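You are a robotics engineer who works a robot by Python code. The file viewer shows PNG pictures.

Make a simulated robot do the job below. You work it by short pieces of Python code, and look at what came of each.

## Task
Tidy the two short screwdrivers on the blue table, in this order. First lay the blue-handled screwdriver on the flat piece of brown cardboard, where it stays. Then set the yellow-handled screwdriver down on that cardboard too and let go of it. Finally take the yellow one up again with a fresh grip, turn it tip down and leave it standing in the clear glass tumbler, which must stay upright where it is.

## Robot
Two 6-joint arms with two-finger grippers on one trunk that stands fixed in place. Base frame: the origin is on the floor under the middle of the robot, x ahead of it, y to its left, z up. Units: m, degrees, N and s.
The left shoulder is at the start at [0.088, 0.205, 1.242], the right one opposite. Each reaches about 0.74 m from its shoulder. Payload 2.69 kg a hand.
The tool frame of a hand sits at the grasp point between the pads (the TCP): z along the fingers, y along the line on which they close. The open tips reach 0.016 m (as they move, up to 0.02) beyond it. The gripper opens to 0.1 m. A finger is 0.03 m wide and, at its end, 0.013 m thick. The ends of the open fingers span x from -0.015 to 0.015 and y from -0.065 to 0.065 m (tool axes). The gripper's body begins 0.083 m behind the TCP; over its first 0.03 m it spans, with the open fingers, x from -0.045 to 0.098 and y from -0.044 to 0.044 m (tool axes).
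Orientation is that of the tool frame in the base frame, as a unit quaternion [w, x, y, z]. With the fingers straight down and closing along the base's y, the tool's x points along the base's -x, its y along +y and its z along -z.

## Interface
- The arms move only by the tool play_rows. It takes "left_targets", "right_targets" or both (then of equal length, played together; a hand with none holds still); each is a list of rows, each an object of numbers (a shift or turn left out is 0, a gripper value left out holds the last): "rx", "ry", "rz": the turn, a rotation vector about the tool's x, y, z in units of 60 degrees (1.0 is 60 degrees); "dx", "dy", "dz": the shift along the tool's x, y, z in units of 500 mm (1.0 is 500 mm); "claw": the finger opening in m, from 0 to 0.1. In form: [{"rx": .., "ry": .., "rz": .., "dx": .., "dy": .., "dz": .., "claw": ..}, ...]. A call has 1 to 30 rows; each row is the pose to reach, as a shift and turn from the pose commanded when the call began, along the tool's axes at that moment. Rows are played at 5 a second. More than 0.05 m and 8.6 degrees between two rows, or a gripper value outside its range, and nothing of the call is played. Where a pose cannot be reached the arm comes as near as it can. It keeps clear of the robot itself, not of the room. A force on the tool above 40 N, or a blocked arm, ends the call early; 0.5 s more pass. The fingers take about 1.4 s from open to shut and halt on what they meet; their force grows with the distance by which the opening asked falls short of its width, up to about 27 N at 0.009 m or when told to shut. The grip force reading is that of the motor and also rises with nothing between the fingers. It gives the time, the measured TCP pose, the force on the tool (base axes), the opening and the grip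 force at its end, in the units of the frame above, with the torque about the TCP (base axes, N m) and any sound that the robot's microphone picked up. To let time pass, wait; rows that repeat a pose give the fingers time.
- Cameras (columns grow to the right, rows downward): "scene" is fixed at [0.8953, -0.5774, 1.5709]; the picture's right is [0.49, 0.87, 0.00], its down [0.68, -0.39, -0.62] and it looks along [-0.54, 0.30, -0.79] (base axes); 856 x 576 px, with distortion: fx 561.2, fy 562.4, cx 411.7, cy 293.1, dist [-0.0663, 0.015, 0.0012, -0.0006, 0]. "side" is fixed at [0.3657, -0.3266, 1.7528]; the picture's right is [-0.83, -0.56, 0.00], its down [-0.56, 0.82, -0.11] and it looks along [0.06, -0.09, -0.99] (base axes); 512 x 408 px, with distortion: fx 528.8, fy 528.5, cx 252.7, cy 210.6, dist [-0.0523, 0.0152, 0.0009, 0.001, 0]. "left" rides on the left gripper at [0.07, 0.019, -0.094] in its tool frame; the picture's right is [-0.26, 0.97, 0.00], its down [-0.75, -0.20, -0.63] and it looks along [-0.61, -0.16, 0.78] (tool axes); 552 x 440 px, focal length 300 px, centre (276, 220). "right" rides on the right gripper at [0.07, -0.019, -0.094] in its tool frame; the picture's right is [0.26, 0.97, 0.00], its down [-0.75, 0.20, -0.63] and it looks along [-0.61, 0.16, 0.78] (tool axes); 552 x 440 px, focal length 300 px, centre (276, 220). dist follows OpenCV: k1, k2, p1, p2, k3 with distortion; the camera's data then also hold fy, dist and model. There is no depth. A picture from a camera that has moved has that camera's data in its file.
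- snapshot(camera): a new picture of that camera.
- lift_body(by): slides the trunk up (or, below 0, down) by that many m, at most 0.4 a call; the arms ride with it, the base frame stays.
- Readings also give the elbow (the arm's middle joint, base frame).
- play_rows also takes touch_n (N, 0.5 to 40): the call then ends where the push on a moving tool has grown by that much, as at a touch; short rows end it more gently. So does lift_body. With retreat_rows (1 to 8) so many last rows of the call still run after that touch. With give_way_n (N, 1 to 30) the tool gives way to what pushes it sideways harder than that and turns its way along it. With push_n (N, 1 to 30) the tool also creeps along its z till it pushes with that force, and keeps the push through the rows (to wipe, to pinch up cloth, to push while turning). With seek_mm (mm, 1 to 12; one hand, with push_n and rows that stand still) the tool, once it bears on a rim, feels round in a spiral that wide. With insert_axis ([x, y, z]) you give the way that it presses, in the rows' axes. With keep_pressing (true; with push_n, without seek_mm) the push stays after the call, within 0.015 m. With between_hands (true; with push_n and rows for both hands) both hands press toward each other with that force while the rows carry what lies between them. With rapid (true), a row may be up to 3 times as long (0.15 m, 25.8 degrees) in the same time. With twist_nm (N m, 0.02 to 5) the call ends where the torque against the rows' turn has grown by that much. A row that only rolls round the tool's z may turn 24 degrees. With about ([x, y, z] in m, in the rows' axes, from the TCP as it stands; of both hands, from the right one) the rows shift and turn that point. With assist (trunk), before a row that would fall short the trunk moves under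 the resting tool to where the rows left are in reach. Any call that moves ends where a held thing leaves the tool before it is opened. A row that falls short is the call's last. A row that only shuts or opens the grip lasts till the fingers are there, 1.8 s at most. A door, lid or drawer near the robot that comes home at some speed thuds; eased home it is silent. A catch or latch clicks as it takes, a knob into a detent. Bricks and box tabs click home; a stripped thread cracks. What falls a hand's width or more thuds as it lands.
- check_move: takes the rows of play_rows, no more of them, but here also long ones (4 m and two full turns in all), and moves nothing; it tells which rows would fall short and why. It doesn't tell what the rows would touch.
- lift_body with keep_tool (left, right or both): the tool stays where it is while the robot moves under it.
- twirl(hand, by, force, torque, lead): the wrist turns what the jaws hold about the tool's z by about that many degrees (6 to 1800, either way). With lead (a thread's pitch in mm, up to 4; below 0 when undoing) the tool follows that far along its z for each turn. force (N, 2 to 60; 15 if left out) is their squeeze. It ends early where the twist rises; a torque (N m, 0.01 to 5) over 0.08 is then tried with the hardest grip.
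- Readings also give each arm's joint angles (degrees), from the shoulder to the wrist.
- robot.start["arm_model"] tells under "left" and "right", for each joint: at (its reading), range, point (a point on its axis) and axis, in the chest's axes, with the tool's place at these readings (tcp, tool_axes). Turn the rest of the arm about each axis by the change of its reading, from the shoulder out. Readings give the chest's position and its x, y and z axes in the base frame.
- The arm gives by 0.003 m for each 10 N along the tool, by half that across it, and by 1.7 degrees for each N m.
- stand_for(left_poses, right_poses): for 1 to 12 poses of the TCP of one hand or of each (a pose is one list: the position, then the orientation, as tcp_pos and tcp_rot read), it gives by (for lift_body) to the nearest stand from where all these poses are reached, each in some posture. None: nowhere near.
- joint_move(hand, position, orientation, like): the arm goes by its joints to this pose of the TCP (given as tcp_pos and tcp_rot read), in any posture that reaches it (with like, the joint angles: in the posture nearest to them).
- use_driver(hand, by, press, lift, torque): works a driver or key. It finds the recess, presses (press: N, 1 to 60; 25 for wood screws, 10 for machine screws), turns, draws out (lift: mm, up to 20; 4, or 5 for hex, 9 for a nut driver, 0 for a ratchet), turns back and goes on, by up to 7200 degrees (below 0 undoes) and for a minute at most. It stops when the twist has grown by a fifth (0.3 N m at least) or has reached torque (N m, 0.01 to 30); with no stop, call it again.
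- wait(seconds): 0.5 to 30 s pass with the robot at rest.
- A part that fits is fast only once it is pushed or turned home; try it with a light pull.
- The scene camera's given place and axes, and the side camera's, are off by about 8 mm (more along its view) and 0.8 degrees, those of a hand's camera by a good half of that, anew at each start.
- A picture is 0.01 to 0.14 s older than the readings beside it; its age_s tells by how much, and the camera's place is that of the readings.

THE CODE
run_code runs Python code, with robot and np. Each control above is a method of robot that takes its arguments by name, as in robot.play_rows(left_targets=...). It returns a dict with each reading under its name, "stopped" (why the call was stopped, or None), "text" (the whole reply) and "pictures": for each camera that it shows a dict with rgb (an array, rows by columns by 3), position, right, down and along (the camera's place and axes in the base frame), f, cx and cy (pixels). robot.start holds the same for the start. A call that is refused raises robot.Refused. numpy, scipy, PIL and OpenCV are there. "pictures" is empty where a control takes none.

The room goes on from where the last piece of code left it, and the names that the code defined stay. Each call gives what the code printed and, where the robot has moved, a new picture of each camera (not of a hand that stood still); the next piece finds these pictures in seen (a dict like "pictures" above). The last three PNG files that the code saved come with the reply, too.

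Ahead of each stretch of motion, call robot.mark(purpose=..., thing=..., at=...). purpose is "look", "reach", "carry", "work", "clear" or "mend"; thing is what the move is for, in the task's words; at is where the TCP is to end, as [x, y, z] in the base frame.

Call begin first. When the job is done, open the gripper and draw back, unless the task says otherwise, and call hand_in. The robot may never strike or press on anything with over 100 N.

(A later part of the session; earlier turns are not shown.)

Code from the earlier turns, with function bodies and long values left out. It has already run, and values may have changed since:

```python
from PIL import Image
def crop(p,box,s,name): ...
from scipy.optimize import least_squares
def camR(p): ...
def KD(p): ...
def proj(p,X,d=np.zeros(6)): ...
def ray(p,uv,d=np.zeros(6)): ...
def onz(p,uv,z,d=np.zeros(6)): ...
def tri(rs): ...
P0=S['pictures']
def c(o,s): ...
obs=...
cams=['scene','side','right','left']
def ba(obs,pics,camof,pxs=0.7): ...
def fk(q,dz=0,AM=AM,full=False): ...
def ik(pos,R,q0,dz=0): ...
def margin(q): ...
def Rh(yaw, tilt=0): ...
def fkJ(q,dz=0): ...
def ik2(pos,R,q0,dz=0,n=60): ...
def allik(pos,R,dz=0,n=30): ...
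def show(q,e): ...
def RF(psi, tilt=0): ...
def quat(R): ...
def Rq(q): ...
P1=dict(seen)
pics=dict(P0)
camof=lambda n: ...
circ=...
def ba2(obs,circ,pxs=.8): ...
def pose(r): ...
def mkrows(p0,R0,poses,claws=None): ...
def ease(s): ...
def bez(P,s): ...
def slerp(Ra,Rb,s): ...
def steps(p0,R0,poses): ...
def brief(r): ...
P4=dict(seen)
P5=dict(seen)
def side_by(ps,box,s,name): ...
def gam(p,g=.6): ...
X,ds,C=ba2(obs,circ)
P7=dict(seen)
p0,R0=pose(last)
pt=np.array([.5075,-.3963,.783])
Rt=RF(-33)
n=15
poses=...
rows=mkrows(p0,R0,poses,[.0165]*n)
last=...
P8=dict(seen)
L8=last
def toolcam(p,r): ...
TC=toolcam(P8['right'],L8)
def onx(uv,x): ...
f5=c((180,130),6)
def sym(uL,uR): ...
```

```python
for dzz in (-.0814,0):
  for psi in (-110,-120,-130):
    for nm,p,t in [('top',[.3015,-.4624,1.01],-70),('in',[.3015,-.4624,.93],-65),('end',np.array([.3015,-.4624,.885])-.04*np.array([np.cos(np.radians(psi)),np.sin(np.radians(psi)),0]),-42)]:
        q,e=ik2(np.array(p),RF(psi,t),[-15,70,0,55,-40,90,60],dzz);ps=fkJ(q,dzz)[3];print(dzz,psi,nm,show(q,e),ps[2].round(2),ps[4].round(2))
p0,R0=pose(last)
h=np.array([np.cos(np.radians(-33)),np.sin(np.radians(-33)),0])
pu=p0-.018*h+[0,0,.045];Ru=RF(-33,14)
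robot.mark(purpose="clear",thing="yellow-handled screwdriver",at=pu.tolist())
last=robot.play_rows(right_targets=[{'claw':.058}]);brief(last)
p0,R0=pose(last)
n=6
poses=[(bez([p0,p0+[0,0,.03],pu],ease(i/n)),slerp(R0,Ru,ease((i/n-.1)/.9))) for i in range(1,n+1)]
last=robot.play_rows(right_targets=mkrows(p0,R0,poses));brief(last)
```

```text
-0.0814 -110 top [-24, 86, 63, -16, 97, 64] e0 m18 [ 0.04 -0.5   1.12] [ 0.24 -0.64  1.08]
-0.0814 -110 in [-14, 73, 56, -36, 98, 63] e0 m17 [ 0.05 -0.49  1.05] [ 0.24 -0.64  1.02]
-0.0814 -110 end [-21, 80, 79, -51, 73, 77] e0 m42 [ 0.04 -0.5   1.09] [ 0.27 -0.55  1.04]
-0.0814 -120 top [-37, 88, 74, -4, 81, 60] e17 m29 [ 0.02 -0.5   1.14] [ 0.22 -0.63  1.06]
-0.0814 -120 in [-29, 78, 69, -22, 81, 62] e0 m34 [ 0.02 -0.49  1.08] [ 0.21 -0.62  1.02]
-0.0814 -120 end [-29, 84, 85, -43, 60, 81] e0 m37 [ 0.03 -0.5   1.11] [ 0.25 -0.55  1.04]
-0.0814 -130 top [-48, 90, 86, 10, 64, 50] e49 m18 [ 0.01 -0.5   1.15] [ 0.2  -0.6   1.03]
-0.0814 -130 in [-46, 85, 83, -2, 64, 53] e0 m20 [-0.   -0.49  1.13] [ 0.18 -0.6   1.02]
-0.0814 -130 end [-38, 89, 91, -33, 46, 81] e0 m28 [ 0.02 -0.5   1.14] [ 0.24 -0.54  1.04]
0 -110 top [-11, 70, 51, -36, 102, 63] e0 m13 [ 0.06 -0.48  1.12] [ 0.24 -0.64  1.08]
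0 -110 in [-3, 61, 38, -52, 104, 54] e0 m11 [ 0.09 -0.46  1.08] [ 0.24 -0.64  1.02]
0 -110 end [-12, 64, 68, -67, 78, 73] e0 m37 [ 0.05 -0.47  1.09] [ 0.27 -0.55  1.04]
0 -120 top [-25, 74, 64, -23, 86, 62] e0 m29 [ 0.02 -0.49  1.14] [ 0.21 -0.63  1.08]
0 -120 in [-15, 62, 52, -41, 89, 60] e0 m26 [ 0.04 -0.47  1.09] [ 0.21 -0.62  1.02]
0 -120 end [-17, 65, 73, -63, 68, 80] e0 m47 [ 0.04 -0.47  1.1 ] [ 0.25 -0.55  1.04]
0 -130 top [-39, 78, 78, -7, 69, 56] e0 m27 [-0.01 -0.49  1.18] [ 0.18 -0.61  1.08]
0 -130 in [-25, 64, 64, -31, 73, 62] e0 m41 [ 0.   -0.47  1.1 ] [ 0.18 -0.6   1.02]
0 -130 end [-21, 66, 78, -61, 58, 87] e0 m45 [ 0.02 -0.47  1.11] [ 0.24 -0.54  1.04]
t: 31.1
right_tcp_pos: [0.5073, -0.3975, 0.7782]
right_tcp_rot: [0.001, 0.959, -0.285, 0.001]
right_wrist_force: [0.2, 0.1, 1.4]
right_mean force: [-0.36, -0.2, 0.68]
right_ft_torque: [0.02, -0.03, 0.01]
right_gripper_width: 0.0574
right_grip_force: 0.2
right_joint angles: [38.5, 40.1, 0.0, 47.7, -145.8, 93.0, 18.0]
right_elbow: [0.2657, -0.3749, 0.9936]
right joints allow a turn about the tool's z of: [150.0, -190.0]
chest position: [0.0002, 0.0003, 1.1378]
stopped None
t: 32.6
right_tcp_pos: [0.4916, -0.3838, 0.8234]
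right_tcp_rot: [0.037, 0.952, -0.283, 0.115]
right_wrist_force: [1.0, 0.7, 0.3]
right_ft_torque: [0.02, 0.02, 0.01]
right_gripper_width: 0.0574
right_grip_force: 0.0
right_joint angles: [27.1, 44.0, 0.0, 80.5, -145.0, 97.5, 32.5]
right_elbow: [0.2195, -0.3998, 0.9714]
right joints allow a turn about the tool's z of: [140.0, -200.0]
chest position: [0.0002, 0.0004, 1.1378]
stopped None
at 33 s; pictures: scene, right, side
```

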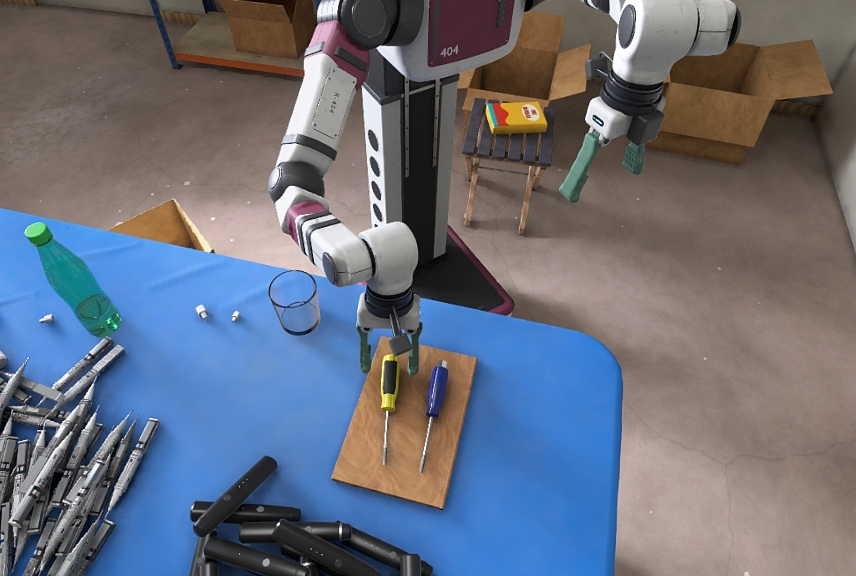

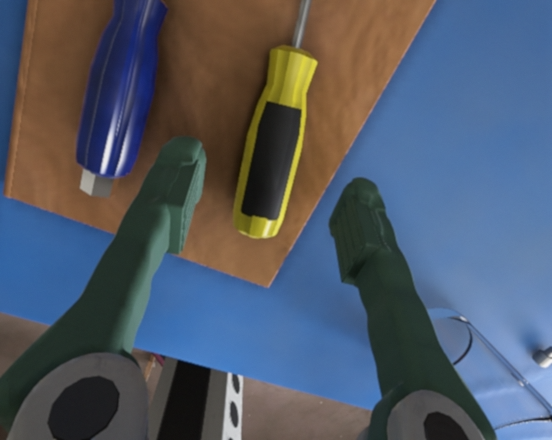

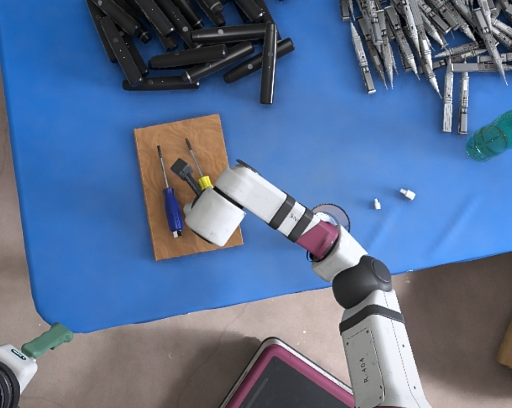

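```python
P9=dict(seen);L9=last
crop(gam(P9['right'],.8),(200,0,360,310),4,'a.png')
crop(P9['scene'],(340,335,470,490),7,'b.png')
crop(P9['side'],(150,125,240,215),9,'c.png')
```

```text
at 33 s; pictures: a.png, b.png, c.png
```

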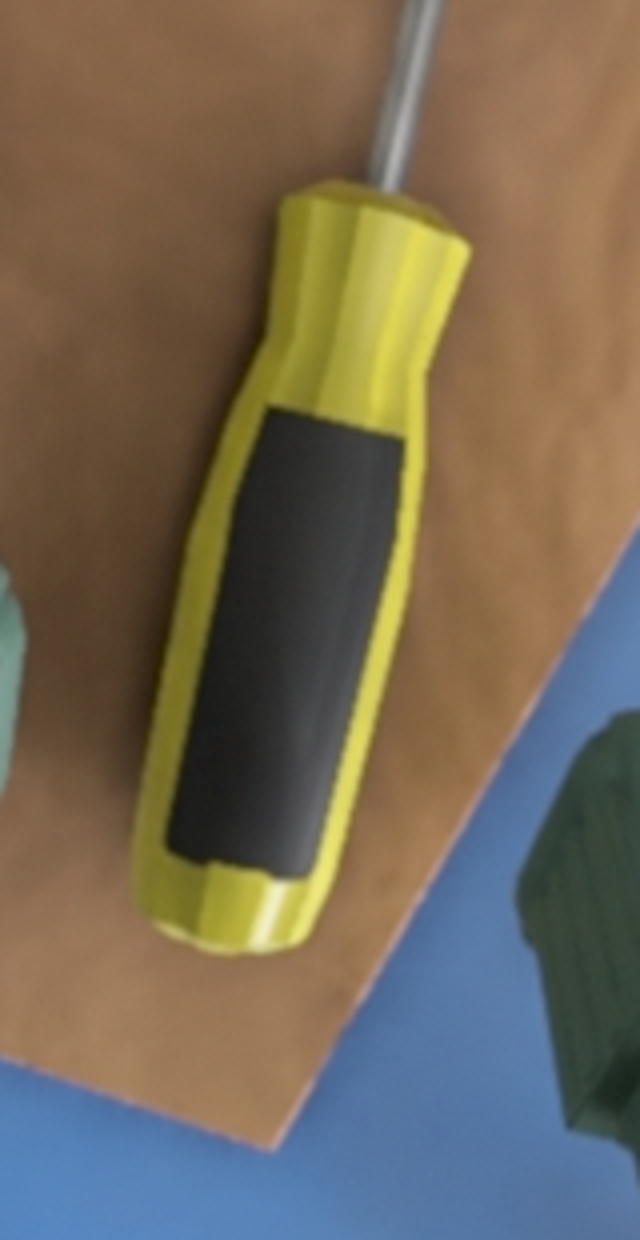

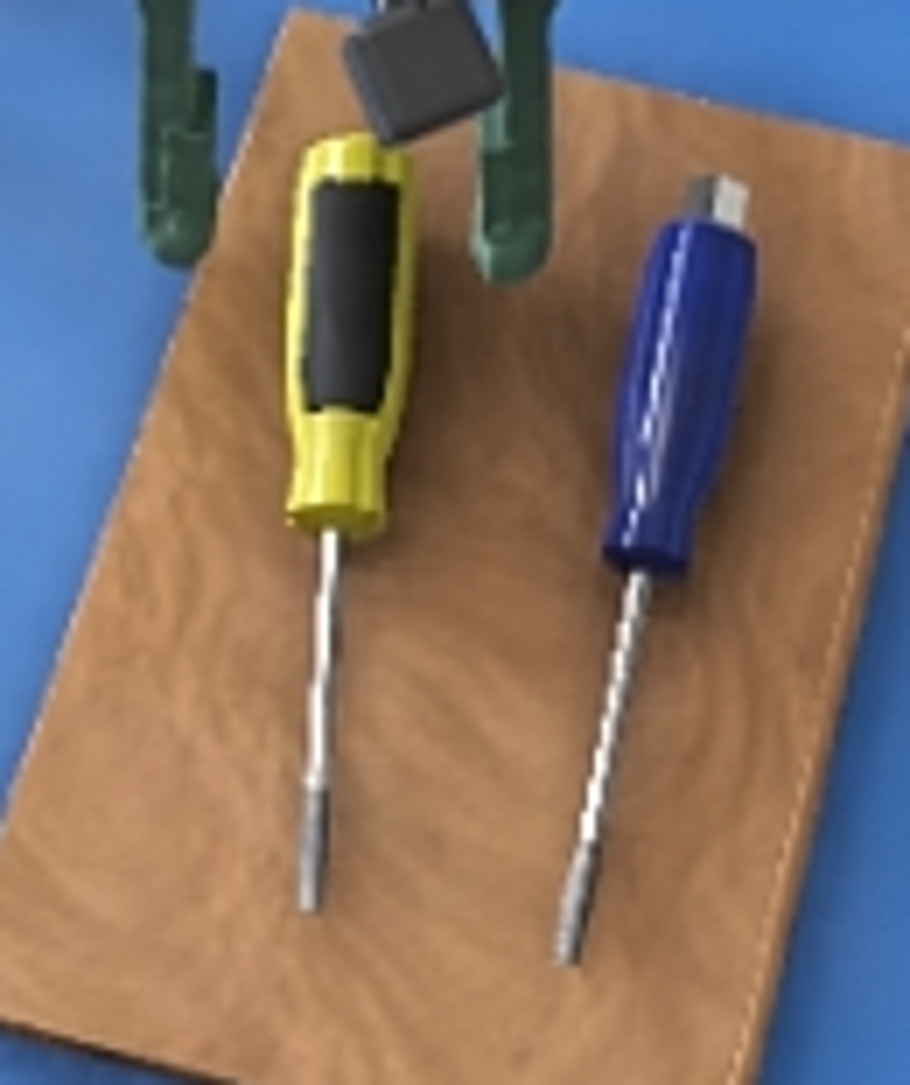

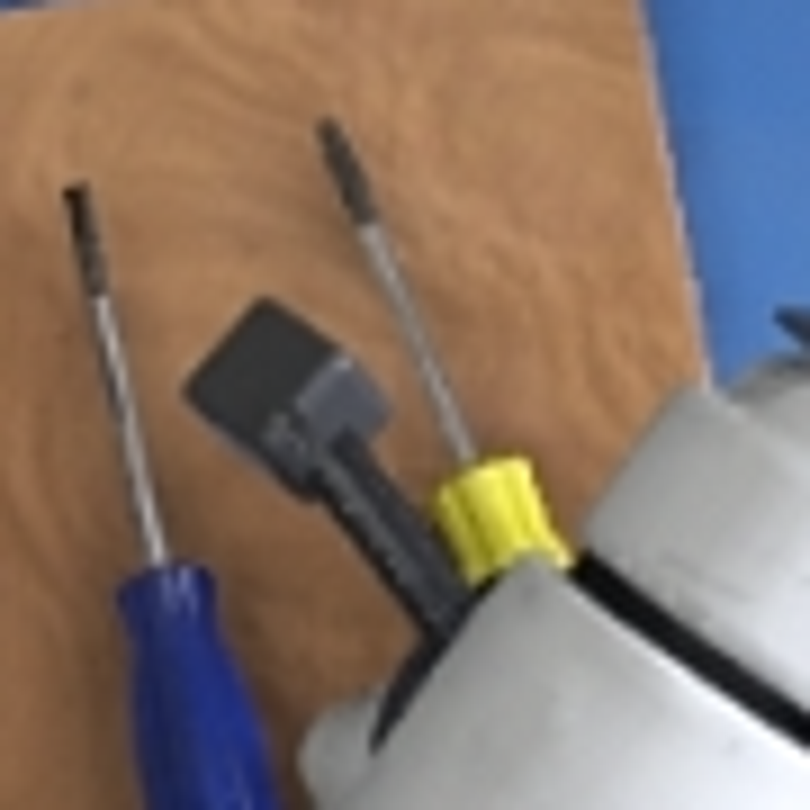

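```python
pics['right9']=P9['right'];pics['right8']=P8['right'];pics['right5']=P5['right']
r9=c((200,0),4);s9=c((340,335),7);d9=c((150,125),9)
obs['y2tip']={'scene':s9(309,911),'side':d9(326,119)}
obs['y2neck']={'scene':s9(333,529),'side':d9(470,467),'right9':r9(385,190)}
obs['A2']={'scene':s9(291,9),'right9':r9(275,1149)}
obs['A']['right8']=(265.5,321)
import inspect
def ba3():
    keys=list(obs);ck=list(circ)
    X0={k:tri([ray(pics[cn],uv) for cn,uv in o.items()]) for k,o in obs.items()}
    n0=24+3*len(keys);th=np.linspace(0,2*np.pi,181)
    def cres(C,cn,uvs,d):
        P=proj(pics[cn],np.c_[C[0]+C[3]*np.cos(th),C[1]+C[3]*np.sin(th),C[2]+0*th],d);out=[];M=(P[1:]+P[:-1])/2
        for uv in uvs:
            j=np.argmin(((M-uv)**2).sum(1));t=P[j+1]-P[j];w=uv-P[j];out.append((t[0]*w[1]-t[1]*w[0])/np.linalg.norm(t))
        return np.array(out)
    def f(x):
        ds={cn:x[6*i:6*i+6] for i,cn in enumerate(cams)};r=[];Xs={k:x[24+3*i:27+3*i] for i,k in enumerate(keys)}
        for k in keys:
            for cn,uv in obs[k].items(): r+=list((proj(pics[cn],Xs[k],ds[camof(cn)])[0]-uv)/(2 if cn[-1].isdigit() else .8))
        for i,k in enumerate(ck):
            for cn,uvs in circ[k].items(): r+=list(cres(x[n0+4*i:n0+4*i+4],cn,np.array(uvs),ds[camof(cn)])/1.5)
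        r+=[(Xs[k][2]-.7575)/.001 for k in ['A','B','C','D','A2']]
        for cn in cams:
            s=1 if cn in('scene','side') else .55
            r+=list(ds[cn][:3]/(0.005*s))+list(ds[cn][3:]/(np.radians(.5)*s))
        return np.array(r)
    x=np.concatenate([np.zeros(24)]+[X0[k] for k in keys]+[[.3,-.462,.844,.039],[.3,-.462,.765,.031]])
    res=least_squares(f,x,x_scale=0.01,loss='soft_l1',max_nfev=40)
    return {k:res.x[24+3*i:27+3*i] for i,k in enumerate(keys)},{cn:res.x[6*i:6*i+6] for i,cn in enumerate(cams)},{k:res.x[n0+4*i:n0+4*i+4] for i,k in enumerate(ck)}
X,ds,C=ba3()
for k in X:print(k,X[k].round(4))
print(C);print({cn:((ds[cn][:3]*1000).round(1),np.degrees(ds[cn][3:]).round(2)) for cn in cams})
for uv,z in [((425,0),.766),((385,190),.768),((188,545),.771),((410,580),.771),((135,850),.774),((335,880),.774),((228,935),.776)]:
    print(uv,onz(P9['right'],r9(*uv),z,ds['right']).round(4))
print('tip',onz(P9['side'],d9(326,119),.7595,ds['side']),onz(P9['scene'],s9(309,911),.7595,ds['scene']))
```

```text
A [ 0.4069 -0.3559  0.7579]
B [ 0.5253 -0.2357  0.7572]
C [ 0.7095 -0.4178  0.7574]
D [ 0.5907 -0.5377  0.7578]
btip [ 0.569  -0.5724  0.7545]
bneck [ 0.4924 -0.5287  0.7622]
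bend [ 0.4123 -0.4825  0.7707]
ytip [ 0.5152 -0.629   0.7488]
yneck [ 0.4347 -0.5969  0.7623]
yend [ 0.3442 -0.564   0.7703]
y2tip [ 0.6144 -0.4601  0.763 ]
y2neck [ 0.5442 -0.4155  0.7734]
A2 [ 0.4082 -0.3552  0.7575]
{'rim': array([ 0.30128879, -0.46215669,  0.84213159,  0.03879624]), 'floor': array([ 0.30070485, -0.4622288 ,  0.75986589,  0.03257661])}
{'scene': (array([ 0.6,  1.6, -3.3]), array([ 0.29, -0.28, -0.1 ])), 'side': (array([ 0.4,  0.1, -7.2]), array([0.04, 0.06, 0.45])), 'right': (array([ 0.5, -0.3,  1.6]), array([ 0.25, -0.17, -0.15])), 'left': (array([-0.5, -2.1,  0.8]), array([-0.38,  0.05, -0.16]))}
(425, 0) [ 0.5611 -0.4263  0.766 ]
(385, 190) [ 0.5446 -0.4163  0.768 ]
(188, 545) [ 0.5146 -0.3799  0.771 ]
(410, 580) [ 0.5006 -0.4059  0.771 ]
(135, 850) [ 0.4781 -0.3579  0.774 ]
(335, 880) [ 0.4637 -0.3831  0.774 ]
(228, 935) [ 0.4617 -0.3658  0.776 ]
tip [ 0.61547936 -0.46018523  0.7595    ] [ 0.61308369 -0.45979302  0.7595    ]
at 33 s; pictures: none, as the robot has not moved
```

```python
p0,R0=pose(last)
pg=np.array([.4932,-.3843,.7808]);Rg=RF(-32,14)
n=6
poses=[(bez([p0,pg+[0,0,.02],pg],ease(i/n)),slerp(R0,Rg,ease(i/n*1.4))) for i in range(1,n+1)]
robot.mark(purpose="reach",thing="yellow-handled screwdriver",at=pg.tolist())
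last=robot.play_rows(right_targets=mkrows(p0,R0,poses));brief(last)
if last['stopped'] is None and abs(last['right_tcp_pos'][2]-.7808)<.002:
    last=robot.play_rows(right_targets=[{'claw':.016}]);brief(last)
```

```text
t: 34.1
right_tcp_pos: [0.494, -0.385, 0.7799]
right_tcp_rot: [0.034, 0.955, -0.27, 0.118]
right_wrist_force: [0.4, 0.1, 0.5]
right_ft_torque: [0.01, -0.05, -0.06]
right_gripper_width: 0.0574
right_grip_force: 0.1
right_joint angles: [25.0, 40.5, 0.0, 75.0, -147.9, 90.0, 28.4]
right_elbow: [0.2136, -0.3871, 0.956]
right joints allow a turn about the tool's z of: [140.0, -200.0]
chest position: [0.0004, 0.0003, 1.1378]
stopped None
t: 35.7
right_tcp_pos: [0.4941, -0.3852, 0.7798]
right_tcp_rot: [0.034, 0.955, -0.271, 0.118]
right_wrist_force: [1.1, 0.1, 0.0]
right_mean force: [0.01, -0.26, 0.61]
right_ft_torque: [-0.02, -0.04, -0.02]
right_gripper_width: 0.0286
right_grip_force: 26.8
right_joint angles: [25.0, 40.5, 0.0, 74.9, -147.9, 90.0, 28.5]
right_elbow: [0.2136, -0.3871, 0.956]
right joints allow a turn about the tool's z of: [140.0, -200.0]
chest position: [0.0004, 0.0003, 1.1378]
stopped None
at 36 s; pictures: scene, right, side
```

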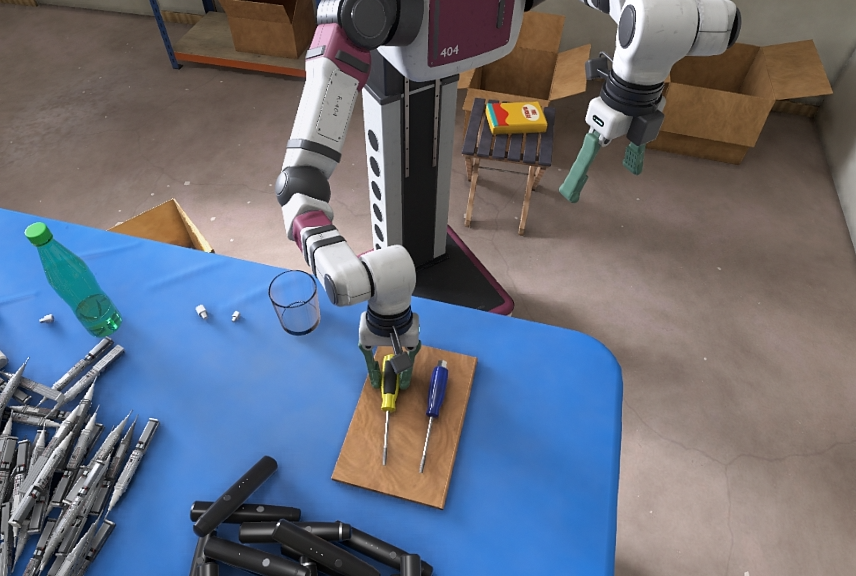

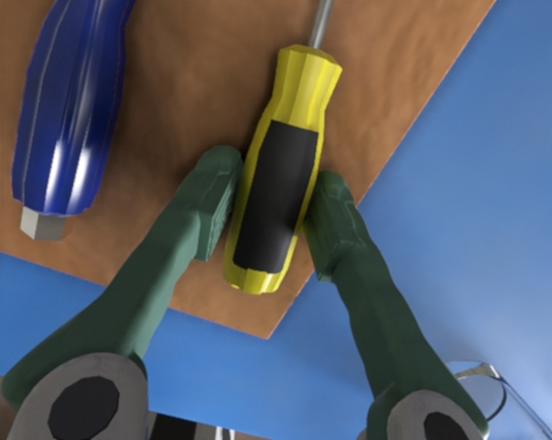

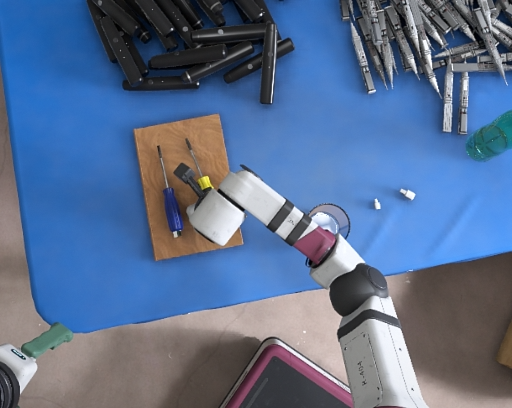

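```python
P10=dict(seen);L10=last
pG,RG=pose(last)
tipW=np.array([.6145,-.460,.760]);endW=np.array([.460,-.364,.777])
tipT=RG.T@(tipW-pG);axT=RG.T@(tipW-endW);axT/=np.linalg.norm(axT);print(tipT,axT,np.degrees(np.arctan2(axT[2],axT[0])))
G=np.array([.3011,-.4622]);rimz=.842
def hd(psi):return np.array([np.cos(np.radians(psi)),np.sin(np.radians(psi)),0])
def carry(p0,R0,psi,t1,n=24):
    R1=RF(psi,t1);p1=np.array([*G,rimz+.022])-R1@tipT
    out=[]
    for i in range(1,n+1):
        s=i/n
        R=RF(-32+(psi+32)*ease(s/.92),14+(t1-14)*ease((s-.08)/.92))
        out.append((bez([p0,p0+[-.02,-.01,.06],p1+[.04,.0,.012],p1],ease(s)),R))
    return out
for dzz in (-.02,0.0):
  for psi,t1 in ((-115,-65),):
    p0=pG+[0,0,dzz+.0814];poses=carry(p0,RG,psi,t1);print(dzz,psi,steps(p0,RG,poses))
    q=np.array(last['right_joint angles'])
    for p,R in poses:
        q,e=ik2(p,R,q,dzz);ps=fkJ(q,dzz)[3]
        print(show(q,e),'tcp',p.round(3),'tip',(p+R@tipT).round(3),'cam',(p+R@[.098,0,-.083]).round(2),'wr',ps[4].round(2),'el',ps[2].round(2))
```

```text
[0.13264546 0.00037511 0.05374274] [0.94296912 0.00274968 0.33286885] 19.443072432112693
-0.02 -115 (np.float64(0.021), np.float64(7.71))
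[25, 41, 75, -148, 90, 29] e0 m16 tcp [ 0.494 -0.385  0.842] tip [ 0.613 -0.462  0.822] cam [ 0.56 -0.43  0.95] wr [ 0.45 -0.36  1.04] el [ 0.21 -0.39  1.02]
[25, 41, 76, -148, 91, 31] e0 m16 tcp [ 0.493 -0.386  0.845] tip [ 0.61  -0.465  0.825] cam [ 0.56 -0.43  0.95] wr [ 0.45 -0.36  1.04] el [ 0.21 -0.39  1.02]
[25, 41, 76, -148, 93, 33] e0 m16 tcp [ 0.491 -0.387  0.849] tip [ 0.605 -0.471  0.828] cam [ 0.55 -0.43  0.95] wr [ 0.45 -0.36  1.05] el [ 0.22 -0.39  1.02]
[26, 42, 76, -147, 95, 36] e0 m17 tcp [ 0.488 -0.388  0.855] tip [ 0.597 -0.478  0.83 ] cam [ 0.55 -0.44  0.96] wr [ 0.45 -0.36  1.06] el [ 0.22 -0.39  1.02]
[27, 43, 75, -145, 97, 39] e0 m18 tcp [ 0.484 -0.39   0.863] tip [ 0.586 -0.486  0.833] cam [ 0.54 -0.45  0.96] wr [ 0.46 -0.37  1.07] el [ 0.22 -0.4   1.03]
[28, 45, 74, -143, 100, 43] e0 m15 tcp [ 0.477 -0.393  0.873] tip [ 0.571 -0.495  0.835] cam [ 0.54 -0.46  0.97] wr [ 0.46 -0.38  1.08] el [ 0.23 -0.4   1.04]
[29, 46, 72, -139, 103, 47] e0 m12 tcp [ 0.47  -0.397  0.884] tip [ 0.553 -0.503  0.838] cam [ 0.53 -0.47  0.97] wr [ 0.46 -0.39  1.09] el [ 0.23 -0.41  1.05]
[30, 49, 70, -134, 106, 51] e0 m9 tcp [ 0.46  -0.401  0.896] tip [ 0.532 -0.512  0.841] cam [ 0.51 -0.48  0.98] wr [ 0.46 -0.4   1.1 ] el [ 0.23 -0.41  1.06]
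[30, 52, 68, -128, 108, 55] e0 m7 tcp [ 0.449 -0.406  0.91 ] tip [ 0.508 -0.519  0.844] cam [ 0.5  -0.5   0.98] wr [ 0.46 -0.42  1.11] el [ 0.22 -0.42  1.07]
[30, 55, 66, -121, 109, 59] e0 m6 tcp [ 0.436 -0.412  0.923] tip [ 0.481 -0.524  0.847] cam [ 0.48 -0.51  0.99] wr [ 0.45 -0.45  1.13] el [ 0.22 -0.43  1.08]
[28, 59, 64, -113, 110, 63] e0 m5 tcp [ 0.422 -0.418  0.937] tip [ 0.454 -0.527  0.851] cam [ 0.46 -0.53  0.99] wr [ 0.44 -0.47  1.14] el [ 0.21 -0.45  1.09]
[25, 62, 63, -104, 109, 67] e0 m6 tcp [ 0.407 -0.424  0.951] tip [ 0.427 -0.528  0.855] cam [ 0.43 -0.54  0.99] wr [ 0.42 -0.49  1.14] el [ 0.19 -0.46  1.1 ]
[22, 66, 62, -95, 108, 71] e0 m7 tcp [ 0.392 -0.43   0.964] tip [ 0.401 -0.526  0.858] cam [ 0.4  -0.55  1.  ] wr [ 0.4  -0.52  1.15] el [ 0.17 -0.47  1.11]
[16, 70, 61, -85, 105, 73] e0 m10 tcp [ 0.377 -0.436  0.975] tip [ 0.377 -0.522  0.861] cam [ 0.38 -0.56  1.  ] wr [ 0.38 -0.54  1.15] el [ 0.15 -0.48  1.11]
[10, 73, 62, -74, 102, 75] e0 m13 tcp [ 0.363 -0.441  0.985] tip [ 0.356 -0.516  0.863] cam [ 0.35 -0.57  0.99] wr [ 0.35 -0.56  1.15] el [ 0.13 -0.49  1.12]
[3, 76, 62, -64, 98, 75] e0 m17 tcp [ 0.35  -0.445  0.993] tip [ 0.339 -0.508  0.865] cam [ 0.33 -0.57  0.99] wr [ 0.33 -0.58  1.15] el [ 0.11 -0.49  1.13]
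[-4, 79, 64, -54, 94, 74] e0 m21 tcp [ 0.339 -0.449  1.   ] tip [ 0.326 -0.5    0.867] cam [ 0.31 -0.57  0.99] wr [ 0.3  -0.59  1.14] el [ 0.09 -0.49  1.14]
[-12, 81, 65, -44, 90, 72] e0 m25 tcp [ 0.329 -0.452  1.004] tip [ 0.316 -0.492  0.867] cam [ 0.29 -0.57  0.98] wr [ 0.28 -0.6   1.13] el [ 0.07 -0.5   1.15]
[-18, 82, 67, -36, 86, 70] e0 m29 tcp [ 0.321 -0.454  1.006] tip [ 0.309 -0.484  0.867] cam [ 0.28 -0.57  0.97] wr [ 0.26 -0.61  1.12] el [ 0.05 -0.5   1.16]
[-22, 82, 68, -30, 85, 67] e0 m30 tcp [ 0.315 -0.455  1.008] tip [ 0.305 -0.477  0.866] cam [ 0.27 -0.57  0.97] wr [ 0.25 -0.62  1.12] el [ 0.04 -0.5   1.16]
[-25, 81, 68, -26, 84, 65] e0 m31 tcp [ 0.31  -0.455  1.008] tip [ 0.303 -0.471  0.866] cam [ 0.26 -0.56  0.96] wr [ 0.24 -0.62  1.11] el [ 0.03 -0.5   1.16]
[-25, 80, 68, -25, 85, 64] e0 m30 tcp [ 0.307 -0.456  1.007] tip [ 0.302 -0.466  0.865] cam [ 0.26 -0.56  0.96] wr [ 0.23 -0.62  1.1 ] el [ 0.03 -0.5   1.15]
[-25, 79, 67, -25, 86, 64] e0 m29 tcp [ 0.305 -0.456  1.007] tip [ 0.301 -0.463  0.864] cam [ 0.26 -0.56  0.95] wr [ 0.23 -0.62  1.1 ] el [ 0.03 -0.49  1.15]
[-25, 79, 67, -25, 86, 64] e0 m29 tcp [ 0.305 -0.456  1.007] tip [ 0.301 -0.462  0.864] cam [ 0.26 -0.56  0.95] wr [ 0.23 -0.62  1.09] el [ 0.03 -0.49  1.15]
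0.0 -115 (np.float64(0.0199), np.float64(7.71))
[25, 41, 75, -148, 90, 29] e0 m16 tcp [ 0.494 -0.385  0.862] tip [ 0.613 -0.462  0.842] cam [ 0.56 -0.43  0.97] wr [ 0.45 -0.36  1.06] el [ 0.21 -0.39  1.04]
[25, 41, 76, -148, 91, 31] e0 m16 tcp [ 0.493 -0.386  0.865] tip [ 0.61  -0.465  0.845] cam [ 0.56 -0.43  0.97] wr [ 0.45 -0.36  1.06] el [ 0.21 -0.39  1.04]
[25, 41, 76, -148, 93, 33] e0 m16 tcp [ 0.491 -0.387  0.869] tip [ 0.605 -0.471  0.848] cam [ 0.55 -0.43  0.97] wr [ 0.45 -0.36  1.07] el [ 0.22 -0.39  1.04]
[26, 42, 76, -147, 95, 36] e0 m17 tcp [ 0.488 -0.388  0.875] tip [ 0.597 -0.478  0.85 ] cam [ 0.55 -0.44  0.98] wr [ 0.45 -0.36  1.08] el [ 0.22 -0.39  1.04]
[27, 43, 75, -145, 97, 39] e0 m18 tcp [ 0.484 -0.39   0.883] tip [ 0.586 -0.486  0.852] cam [ 0.54 -0.45  0.98] wr [ 0.46 -0.37  1.08] el [ 0.22 -0.4   1.05]
[28, 44, 74, -143, 100, 43] e0 m15 tcp [ 0.477 -0.393  0.892] tip [ 0.571 -0.495  0.854] cam [ 0.54 -0.46  0.99] wr [ 0.46 -0.38  1.1 ] el [ 0.23 -0.4   1.06]
[29, 46, 72, -139, 103, 46] e0 m12 tcp [ 0.47  -0.397  0.902] tip [ 0.553 -0.503  0.856] cam [ 0.53 -0.47  0.99] wr [ 0.46 -0.39  1.11] el [ 0.23 -0.41  1.07]
[30, 49, 70, -134, 105, 50] e0 m10 tcp [ 0.46  -0.401  0.913] tip [ 0.532 -0.512  0.858] cam [ 0.51 -0.48  0.99] wr [ 0.46 -0.4   1.12] el [ 0.23 -0.41  1.08]
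[30, 51, 68, -129, 107, 54] e0 m8 tcp [ 0.449 -0.406  0.925] tip [ 0.508 -0.519  0.859] cam [ 0.5 -0.5  1. ] wr [ 0.46 -0.42  1.13] el [ 0.22 -0.42  1.09]
[29, 55, 65, -122, 108, 59] e0 m7 tcp [ 0.436 -0.412  0.937] tip [ 0.481 -0.524  0.861] cam [ 0.48 -0.51  1.  ] wr [ 0.45 -0.45  1.14] el [ 0.22 -0.43  1.1 ]
[27, 58, 64, -114, 109, 63] e0 m6 tcp [ 0.422 -0.418  0.949] tip [ 0.454 -0.527  0.863] cam [ 0.46 -0.53  1.  ] wr [ 0.44 -0.47  1.15] el [ 0.2  -0.44  1.1 ]
[25, 61, 62, -105, 108, 66] e0 m7 tcp [ 0.407 -0.424  0.961] tip [ 0.427 -0.528  0.865] cam [ 0.43 -0.54  1.  ] wr [ 0.42 -0.49  1.15] el [ 0.19 -0.46  1.11]
[21, 65, 61, -96, 107, 69] e0 m8 tcp [ 0.392 -0.43   0.972] tip [ 0.401 -0.526  0.866] cam [ 0.4  -0.55  1.  ] wr [ 0.4  -0.52  1.16] el [ 0.17 -0.47  1.12]
[16, 68, 61, -86, 104, 72] e0 m11 tcp [ 0.377 -0.436  0.982] tip [ 0.377 -0.522  0.867] cam [ 0.38 -0.56  1.  ] wr [ 0.38 -0.54  1.16] el [ 0.15 -0.48  1.13]
[10, 71, 61, -76, 101, 73] e0 m14 tcp [ 0.363 -0.441  0.99 ] tip [ 0.356 -0.516  0.868] cam [ 0.35 -0.57  1.  ] wr [ 0.35 -0.56  1.16] el [ 0.13 -0.48  1.13]
[3, 74, 61, -66, 97, 74] e0 m18 tcp [ 0.35  -0.445  0.997] tip [ 0.339 -0.508  0.869] cam [ 0.33 -0.57  0.99] wr [ 0.33 -0.58  1.15] el [ 0.11 -0.49  1.14]
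[-4, 76, 62, -56, 94, 73] e0 m21 tcp [ 0.339 -0.449  1.002] tip [ 0.326 -0.5    0.869] cam [ 0.31 -0.57  0.99] wr [ 0.3  -0.59  1.14] el [ 0.09 -0.49  1.15]
[-10, 77, 63, -48, 90, 71] e0 m25 tcp [ 0.329 -0.452  1.005] tip [ 0.316 -0.492  0.868] cam [ 0.29 -0.57  0.98] wr [ 0.28 -0.6   1.13] el [ 0.07 -0.49  1.15]
[-15, 78, 65, -41, 88, 69] e0 m27 tcp [ 0.321 -0.454  1.007] tip [ 0.309 -0.484  0.868] cam [ 0.28 -0.57  0.98] wr [ 0.26 -0.61  1.13] el [ 0.06 -0.49  1.16]
[-19, 78, 65, -35, 86, 67] e0 m29 tcp [ 0.315 -0.455  1.008] tip [ 0.305 -0.477  0.867] cam [ 0.27 -0.57  0.97] wr [ 0.25 -0.62  1.12] el [ 0.04 -0.49  1.16]
[-21, 77, 65, -32, 86, 66] e0 m29 tcp [ 0.31  -0.455  1.008] tip [ 0.303 -0.471  0.866] cam [ 0.26 -0.56  0.96] wr [ 0.24 -0.62  1.11] el [ 0.04 -0.49  1.16]
[-22, 76, 65, -30, 86, 65] e0 m29 tcp [ 0.307 -0.456  1.008] tip [ 0.302 -0.466  0.865] cam [ 0.26 -0.56  0.96] wr [ 0.23 -0.62  1.1 ] el [ 0.03 -0.49  1.15]
[-21, 75, 64, -30, 87, 64] e0 m28 tcp [ 0.305 -0.456  1.007] tip [ 0.301 -0.463  0.864] cam [ 0.26 -0.56  0.95] wr [ 0.23 -0.62  1.1 ] el [ 0.03 -0.49  1.15]
[-21, 75, 64, -30, 88, 64] e0 m27 tcp [ 0.305 -0.456  1.007] tip [ 0.301 -0.462  0.864] cam [ 0.26 -0.56  0.95] wr [ 0.23 -0.62  1.09] el [ 0.03 -0.49  1.15]
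at 36 s; pictures: none, as the robot has not moved
```

```python
robot.mark(purpose="carry",thing="yellow-handled screwdriver",at=[.322,-.417,.888])
last=robot.lift_body(by=.07);brief(last)
```

```text
t: 37.1
right_tcp_pos: [0.4955, -0.3843, 0.8485]
right_tcp_rot: [0.034, 0.955, -0.27, 0.118]
right_wrist_force: [0.5, 0.3, -0.6]
right_ft_torque: [-0.03, 0.01, 0.02]
right_gripper_width: 0.0286
right_grip_force: 26.8
right_joint angles: [25.0, 40.5, 0.0, 74.9, -147.9, 89.9, 28.4]
right_elbow: [0.2143, -0.3887, 1.0256]
chest position: [0.0014, -0.0003, 1.2079]
stopped None
at 37 s; pictures: scene, right, left, side
```

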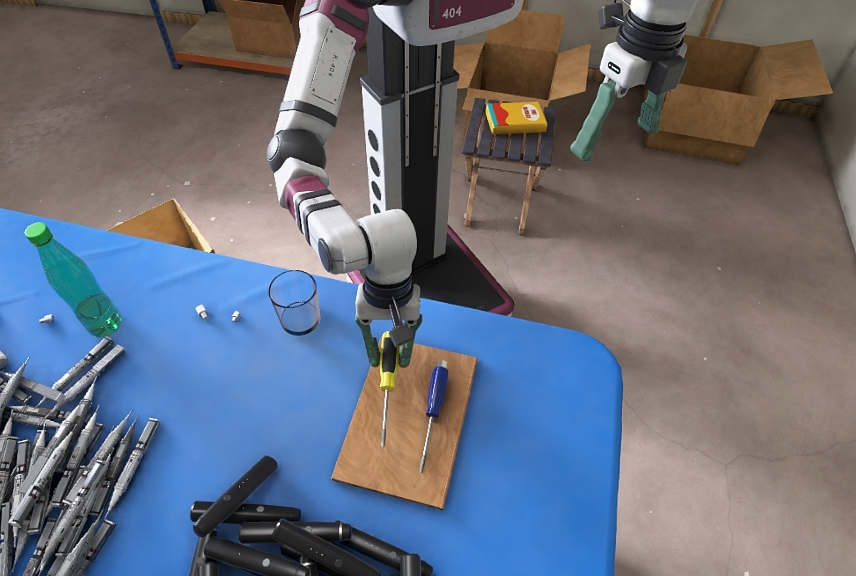

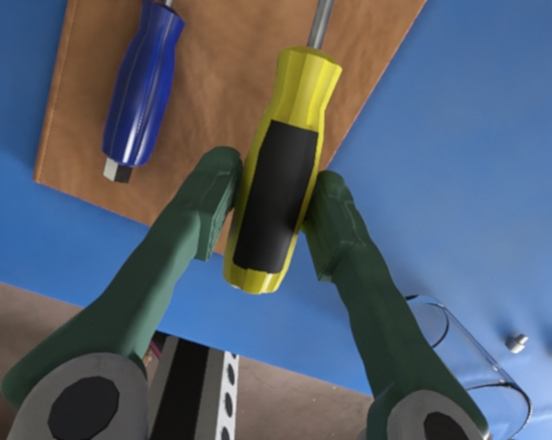

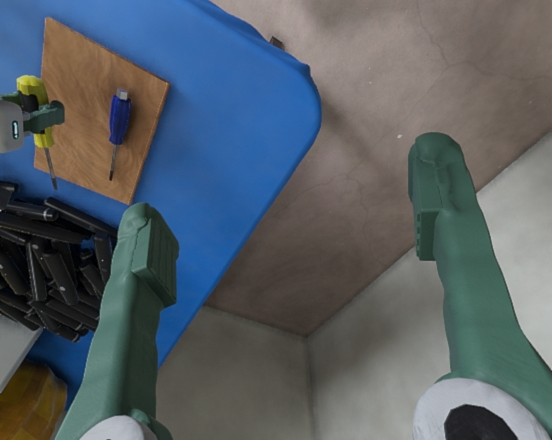

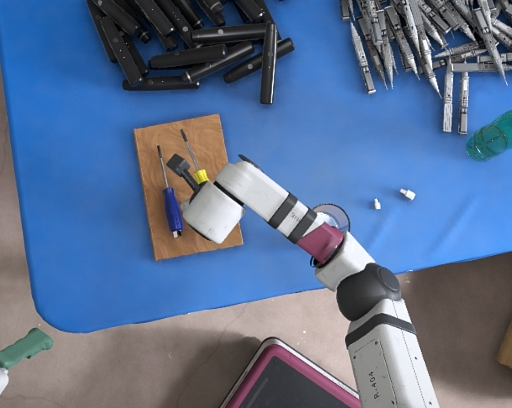

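```python
P11=dict(seen);L11=last
p0,R0=pose(last)
print('tip pred',[(cn,proj(P11[cn],p0+R0@tipT,ds[cn]).round(1)) for cn in ('scene','side','left')])
poses=carry(p0,R0,-115,-65);rows=mkrows(p0,R0,poses);print(steps(p0,R0,poses))
ck=robot.check_move(right_targets=rows);print(ck['text'])
if 'every row is in reach' in ck['text']:
    last=robot.play_rows(right_targets=rows);brief(last)
```

```text
tip pred [('scene', array([[383.4, 447.8]])), ('side', array([[180.2, 128.7]])), ('left', array([[ 58.2, 189.6]]))]
(np.float64(0.0207), np.float64(7.71))
every row is in reach
t: 42.2
right_tcp_pos: [0.3033, -0.4573, 1.0073]
right_tcp_rot: [0.455, -0.451, 0.71, 0.291]
right_wrist_force: [0.4, -0.7, -0.7]
right_ft_torque: [-0.02, 0.03, 0.0]
right_gripper_width: 0.0286
right_grip_force: 26.6
right_joint angles: [-23.2, 77.1, 0.0, 65.3, -26.7, 87.4, 64.0]
right_elbow: [0.0307, -0.4952, 1.1477]
right joints allow a turn about the tool's z of: [100.0, -230.0]
chest position: [-0.0005, -0.0012, 1.2099]
stopped None
at 42 s; pictures: scene, right, side
```

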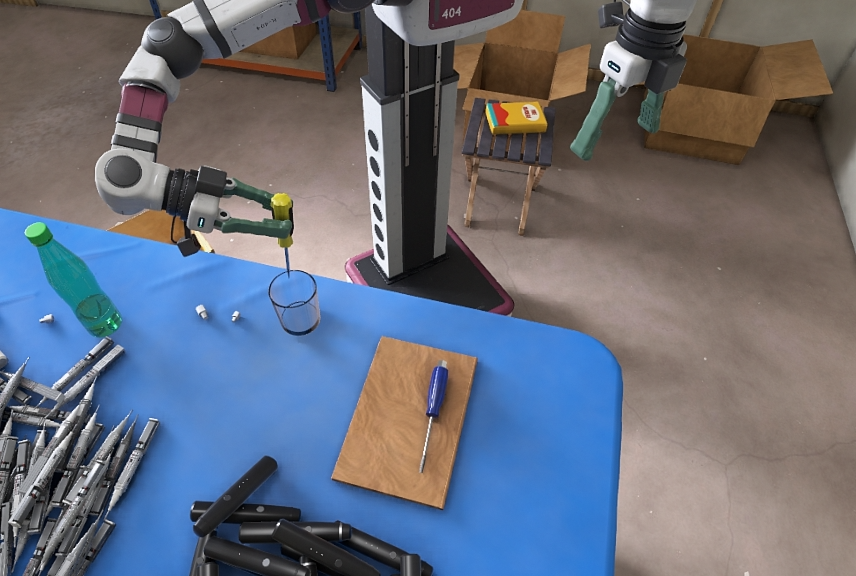

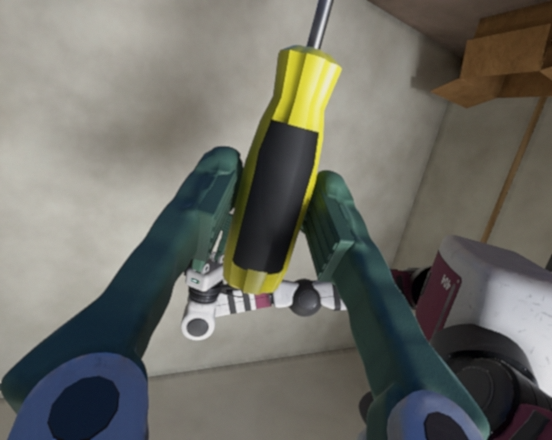

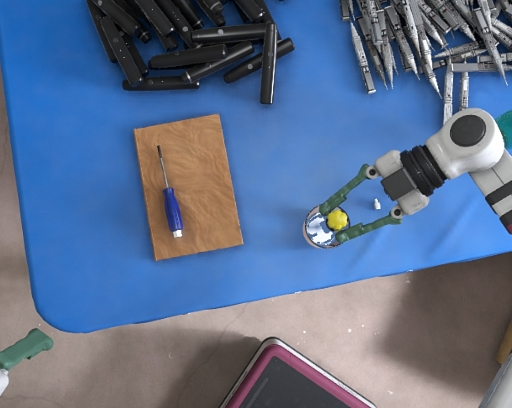

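```python
P12=dict(seen);L12=last
from PIL import ImageDraw
def overlay(P,cn,box,s,name,lines):
    im=Image.fromarray(P[cn]['rgb']).crop(box);im=im.resize((im.width*s,im.height*s),Image.BICUBIC);dr=ImageDraw.Draw(im)
    for L in lines:
        for u in (proj(P[cn],np.array(L),ds[cn])+.5-np.array(box[:2]))*s: dr.ellipse([u[0]-2,u[1]-2,u[0]+2,u[1]+2],fill=(255,0,0))
    im.save(name)
th=np.linspace(0,2*np.pi,24,endpoint=False)
cir=lambda C:np.c_[C[0]+C[3]*np.cos(th),C[1]+C[3]*np.sin(th),C[2]+0*th]
p0,R0=pose(last)
sdl=[p0+R0@(tipT-axT*s) for s in (0,.083,.183)];print(sdl)
overlay(P12,'scene',(240,180,340,345),7,'a.png',[cir(C['rim']),cir(C['floor']),sdl])
overlay(P12,'side',(290,180,380,265),10,'b.png',[cir(C['rim']),cir(C['floor']),sdl])
overlay(P11,'side',(160,115,230,195),10,'c.png',[[pose(L11)[0]+pose(L11)[1]@(tipT-axT*s) for s in (0,.083)]])
print('bottle cap',tri([ray(P0['scene'],(37,231),ds['scene']),(np.array([.131,-.775,.7]),np.array([0,0,1.]))]))
```

```text
[array([ 0.29991646, -0.46270443,  0.86432244]), array([ 0.30348645, -0.45615347,  0.94698646]), array([ 0.30778765, -0.44826074,  1.04658166])]
bottle cap [ 0.13101226 -0.77504785  0.98819975]
at 42 s; pictures: a.png, b.png, c.png
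```

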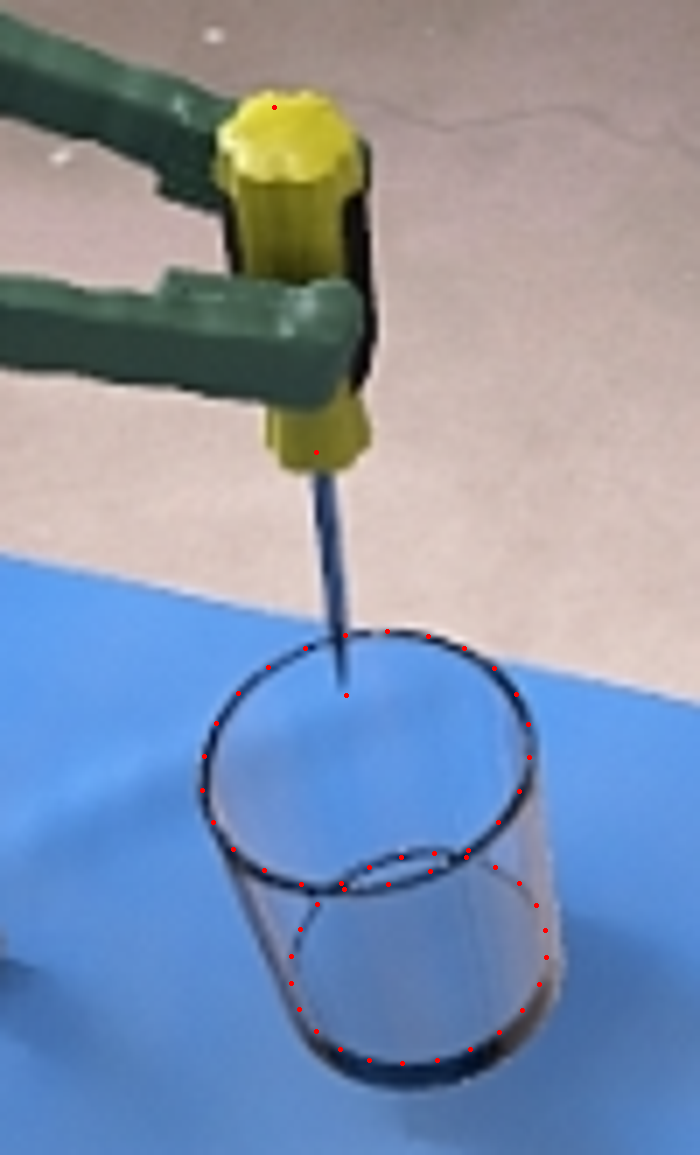

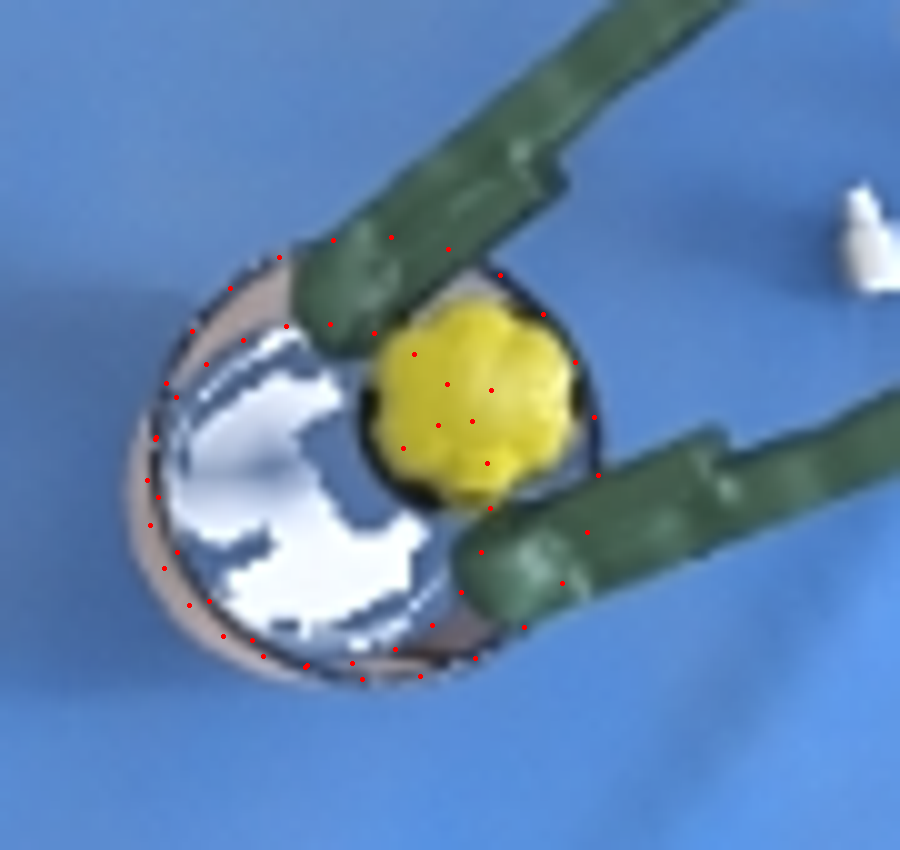

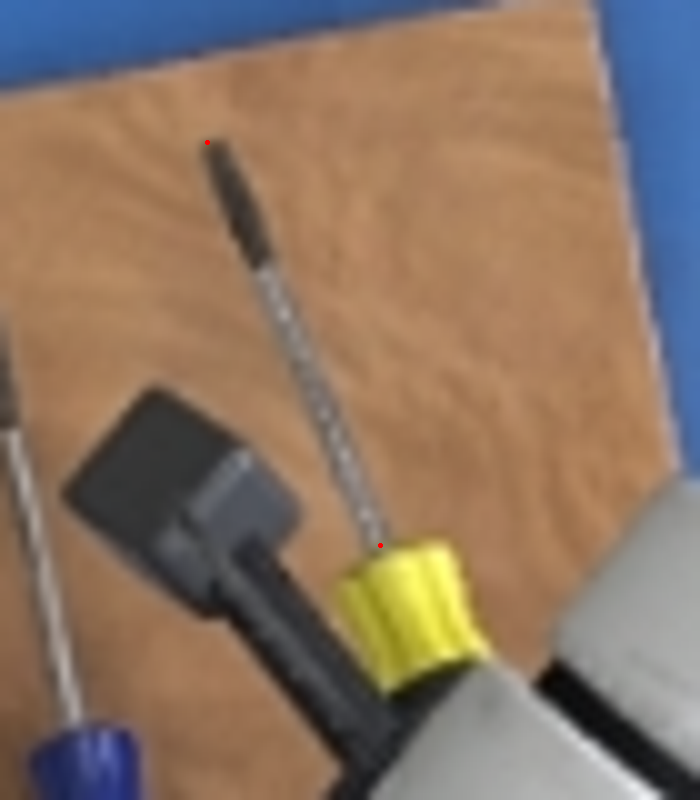

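```python
p0,R0=pose(last)
psi=-115;H=hd(psi)
R1=RF(psi,-43.1);ax1=R1@axT
tipEnd=np.array([*G,.759])+.022*H
tip1=tipEnd-ax1*.0065;tip0=p0+R0@tipT
n=12;poses=[]
rimpts=np.c_[G[0]+.0376*np.cos(np.linspace(0,6.283,200)),G[1]+.0376*np.sin(np.linspace(0,6.283,200)),np.full(200,rimz)]
for i in range(1,n+1):
    s=ease(i/n);R=slerp(R0,R1,ease(i/n/.92))
    tip=bez([tip0,[*G,.81],tip1-ax1*.03,tip1],s);poses.append((tip-R@tipT,R))
    a=R@axT;w=rimpts-tip;dd=np.linalg.norm(w-np.outer(w@a,a),axis=1);j=dd.argmin()
    print(tip.round(3),poses[-1][0].round(3),'rim gap to axis',dd[j].round(4),'at s',(-w[j]@a).round(3))
rows=mkrows(p0,R0,poses);print(steps(p0,R0,poses))
ck=robot.check_move(right_targets=rows);print(ck['text'])
if 'every row is in reach' in ck['text']:
    robot.mark(purpose="carry",thing="yellow-handled screwdriver",at=(tipEnd-R1@tipT).tolist())
    last=robot.play_rows(right_targets=rows);brief(last)
    p0,R0=pose(last);print('tip',p0+R0@tipT,tip1)
    if last['stopped'] is None:
        last=robot.play_rows(right_targets=mkrows(p0,R0,[(p0+R0@axT*.0018*k,R0) for k in range(1,7)]),touch_n=1.2);brief(last)
        p0,R0=pose(last);print('tip',p0+R0@tipT,tipEnd)
```

```text
[ 0.3   -0.463  0.861] [ 0.304 -0.456  1.004] rim gap to axis 0.0345 at s -0.023
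[ 0.3   -0.463  0.853] [ 0.306 -0.453  0.996] rim gap to axis 0.035 at s -0.015
[ 0.3   -0.463  0.841] [ 0.308 -0.448  0.983] rim gap to axis 0.0362 at s -0.005
[ 0.3   -0.463  0.829] [ 0.31  -0.443  0.97 ] rim gap to axis 0.0355 at s 0.021
[ 0.3   -0.464  0.816] [ 0.313 -0.438  0.956] rim gap to axis 0.0322 at s 0.036
[ 0.299 -0.466  0.804] [ 0.315 -0.433  0.942] rim gap to axis 0.0285 at s 0.049
[ 0.298 -0.468  0.794] [ 0.317 -0.428  0.93 ] rim gap to axis 0.0246 at s 0.061
[ 0.297 -0.471  0.785] [ 0.319 -0.426  0.918] rim gap to axis 0.021 at s 0.072
[ 0.296 -0.474  0.777] [ 0.319 -0.424  0.909] rim gap to axis 0.0178 at s 0.081
[ 0.294 -0.477  0.771] [ 0.32  -0.424  0.901] rim gap to axis 0.0155 at s 0.088
[ 0.293 -0.479  0.766] [ 0.319 -0.424  0.896] rim gap to axis 0.0146 at s 0.093
[ 0.293 -0.479  0.765] [ 0.319 -0.425  0.895] rim gap to axis 0.0146 at s 0.095
(np.float64(0.0153), np.float64(3.02))
every row is in reach
t: 44.8
right_tcp_pos: [0.3195, -0.4241, 0.8968]
right_tcp_rot: [0.309, -0.499, 0.785, 0.198]
right_wrist_force: [0.0, 0.4, -0.4]
right_ft_torque: [0.0, 0.0, -0.04]
right_gripper_width: 0.0286
right_grip_force: 26.3
right_joint angles: [-16.1, 67.7, 0.0, 73.2, -60.9, 72.8, 77.9]
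right_elbow: [0.0406, -0.4797, 1.1015]
right joints allow a turn about the tool's z of: [90.0, -250.0]
chest position: [-0.0002, -0.0014, 1.2099]
stopped None
tip [ 0.29336463 -0.47835361  0.76696654] [ 0.29308519 -0.4794301   0.7647678 ]
t: 46.1
right_tcp_pos: [0.3182, -0.4275, 0.8923]
right_tcp_rot: [0.308, -0.499, 0.785, 0.198]
right_wrist_force: [-0.3, 0.9, -1.1]
right_ft_torque: [-0.05, 0.03, 0.01]
right_gripper_width: 0.0286
right_grip_force: 27.3
right_joint angles: [-16.0, 67.2, 0.0, 72.2, -61.2, 73.1, 77.0]
right_elbow: [0.0411, -0.4767, 1.0969]
right joints allow a turn about the tool's z of: [90.0, -250.0]
chest position: [-0.0002, -0.0015, 1.2099]
stopped in row 4 (right hand): the force on the tool changed by as much as was asked; the commanded pose now lies on the row's line, as far along as the tool got
stopped stopped in row 4 (right hand): the force on the tool changed by as much as was asked; the commanded pose now lies on the row's line, as far along as the tool got
tip [ 0.29188231 -0.48189358  0.76256196] [ 0.2918024  -0.48213877  0.759     ]
at 46 s; pictures: scene, right, side
```

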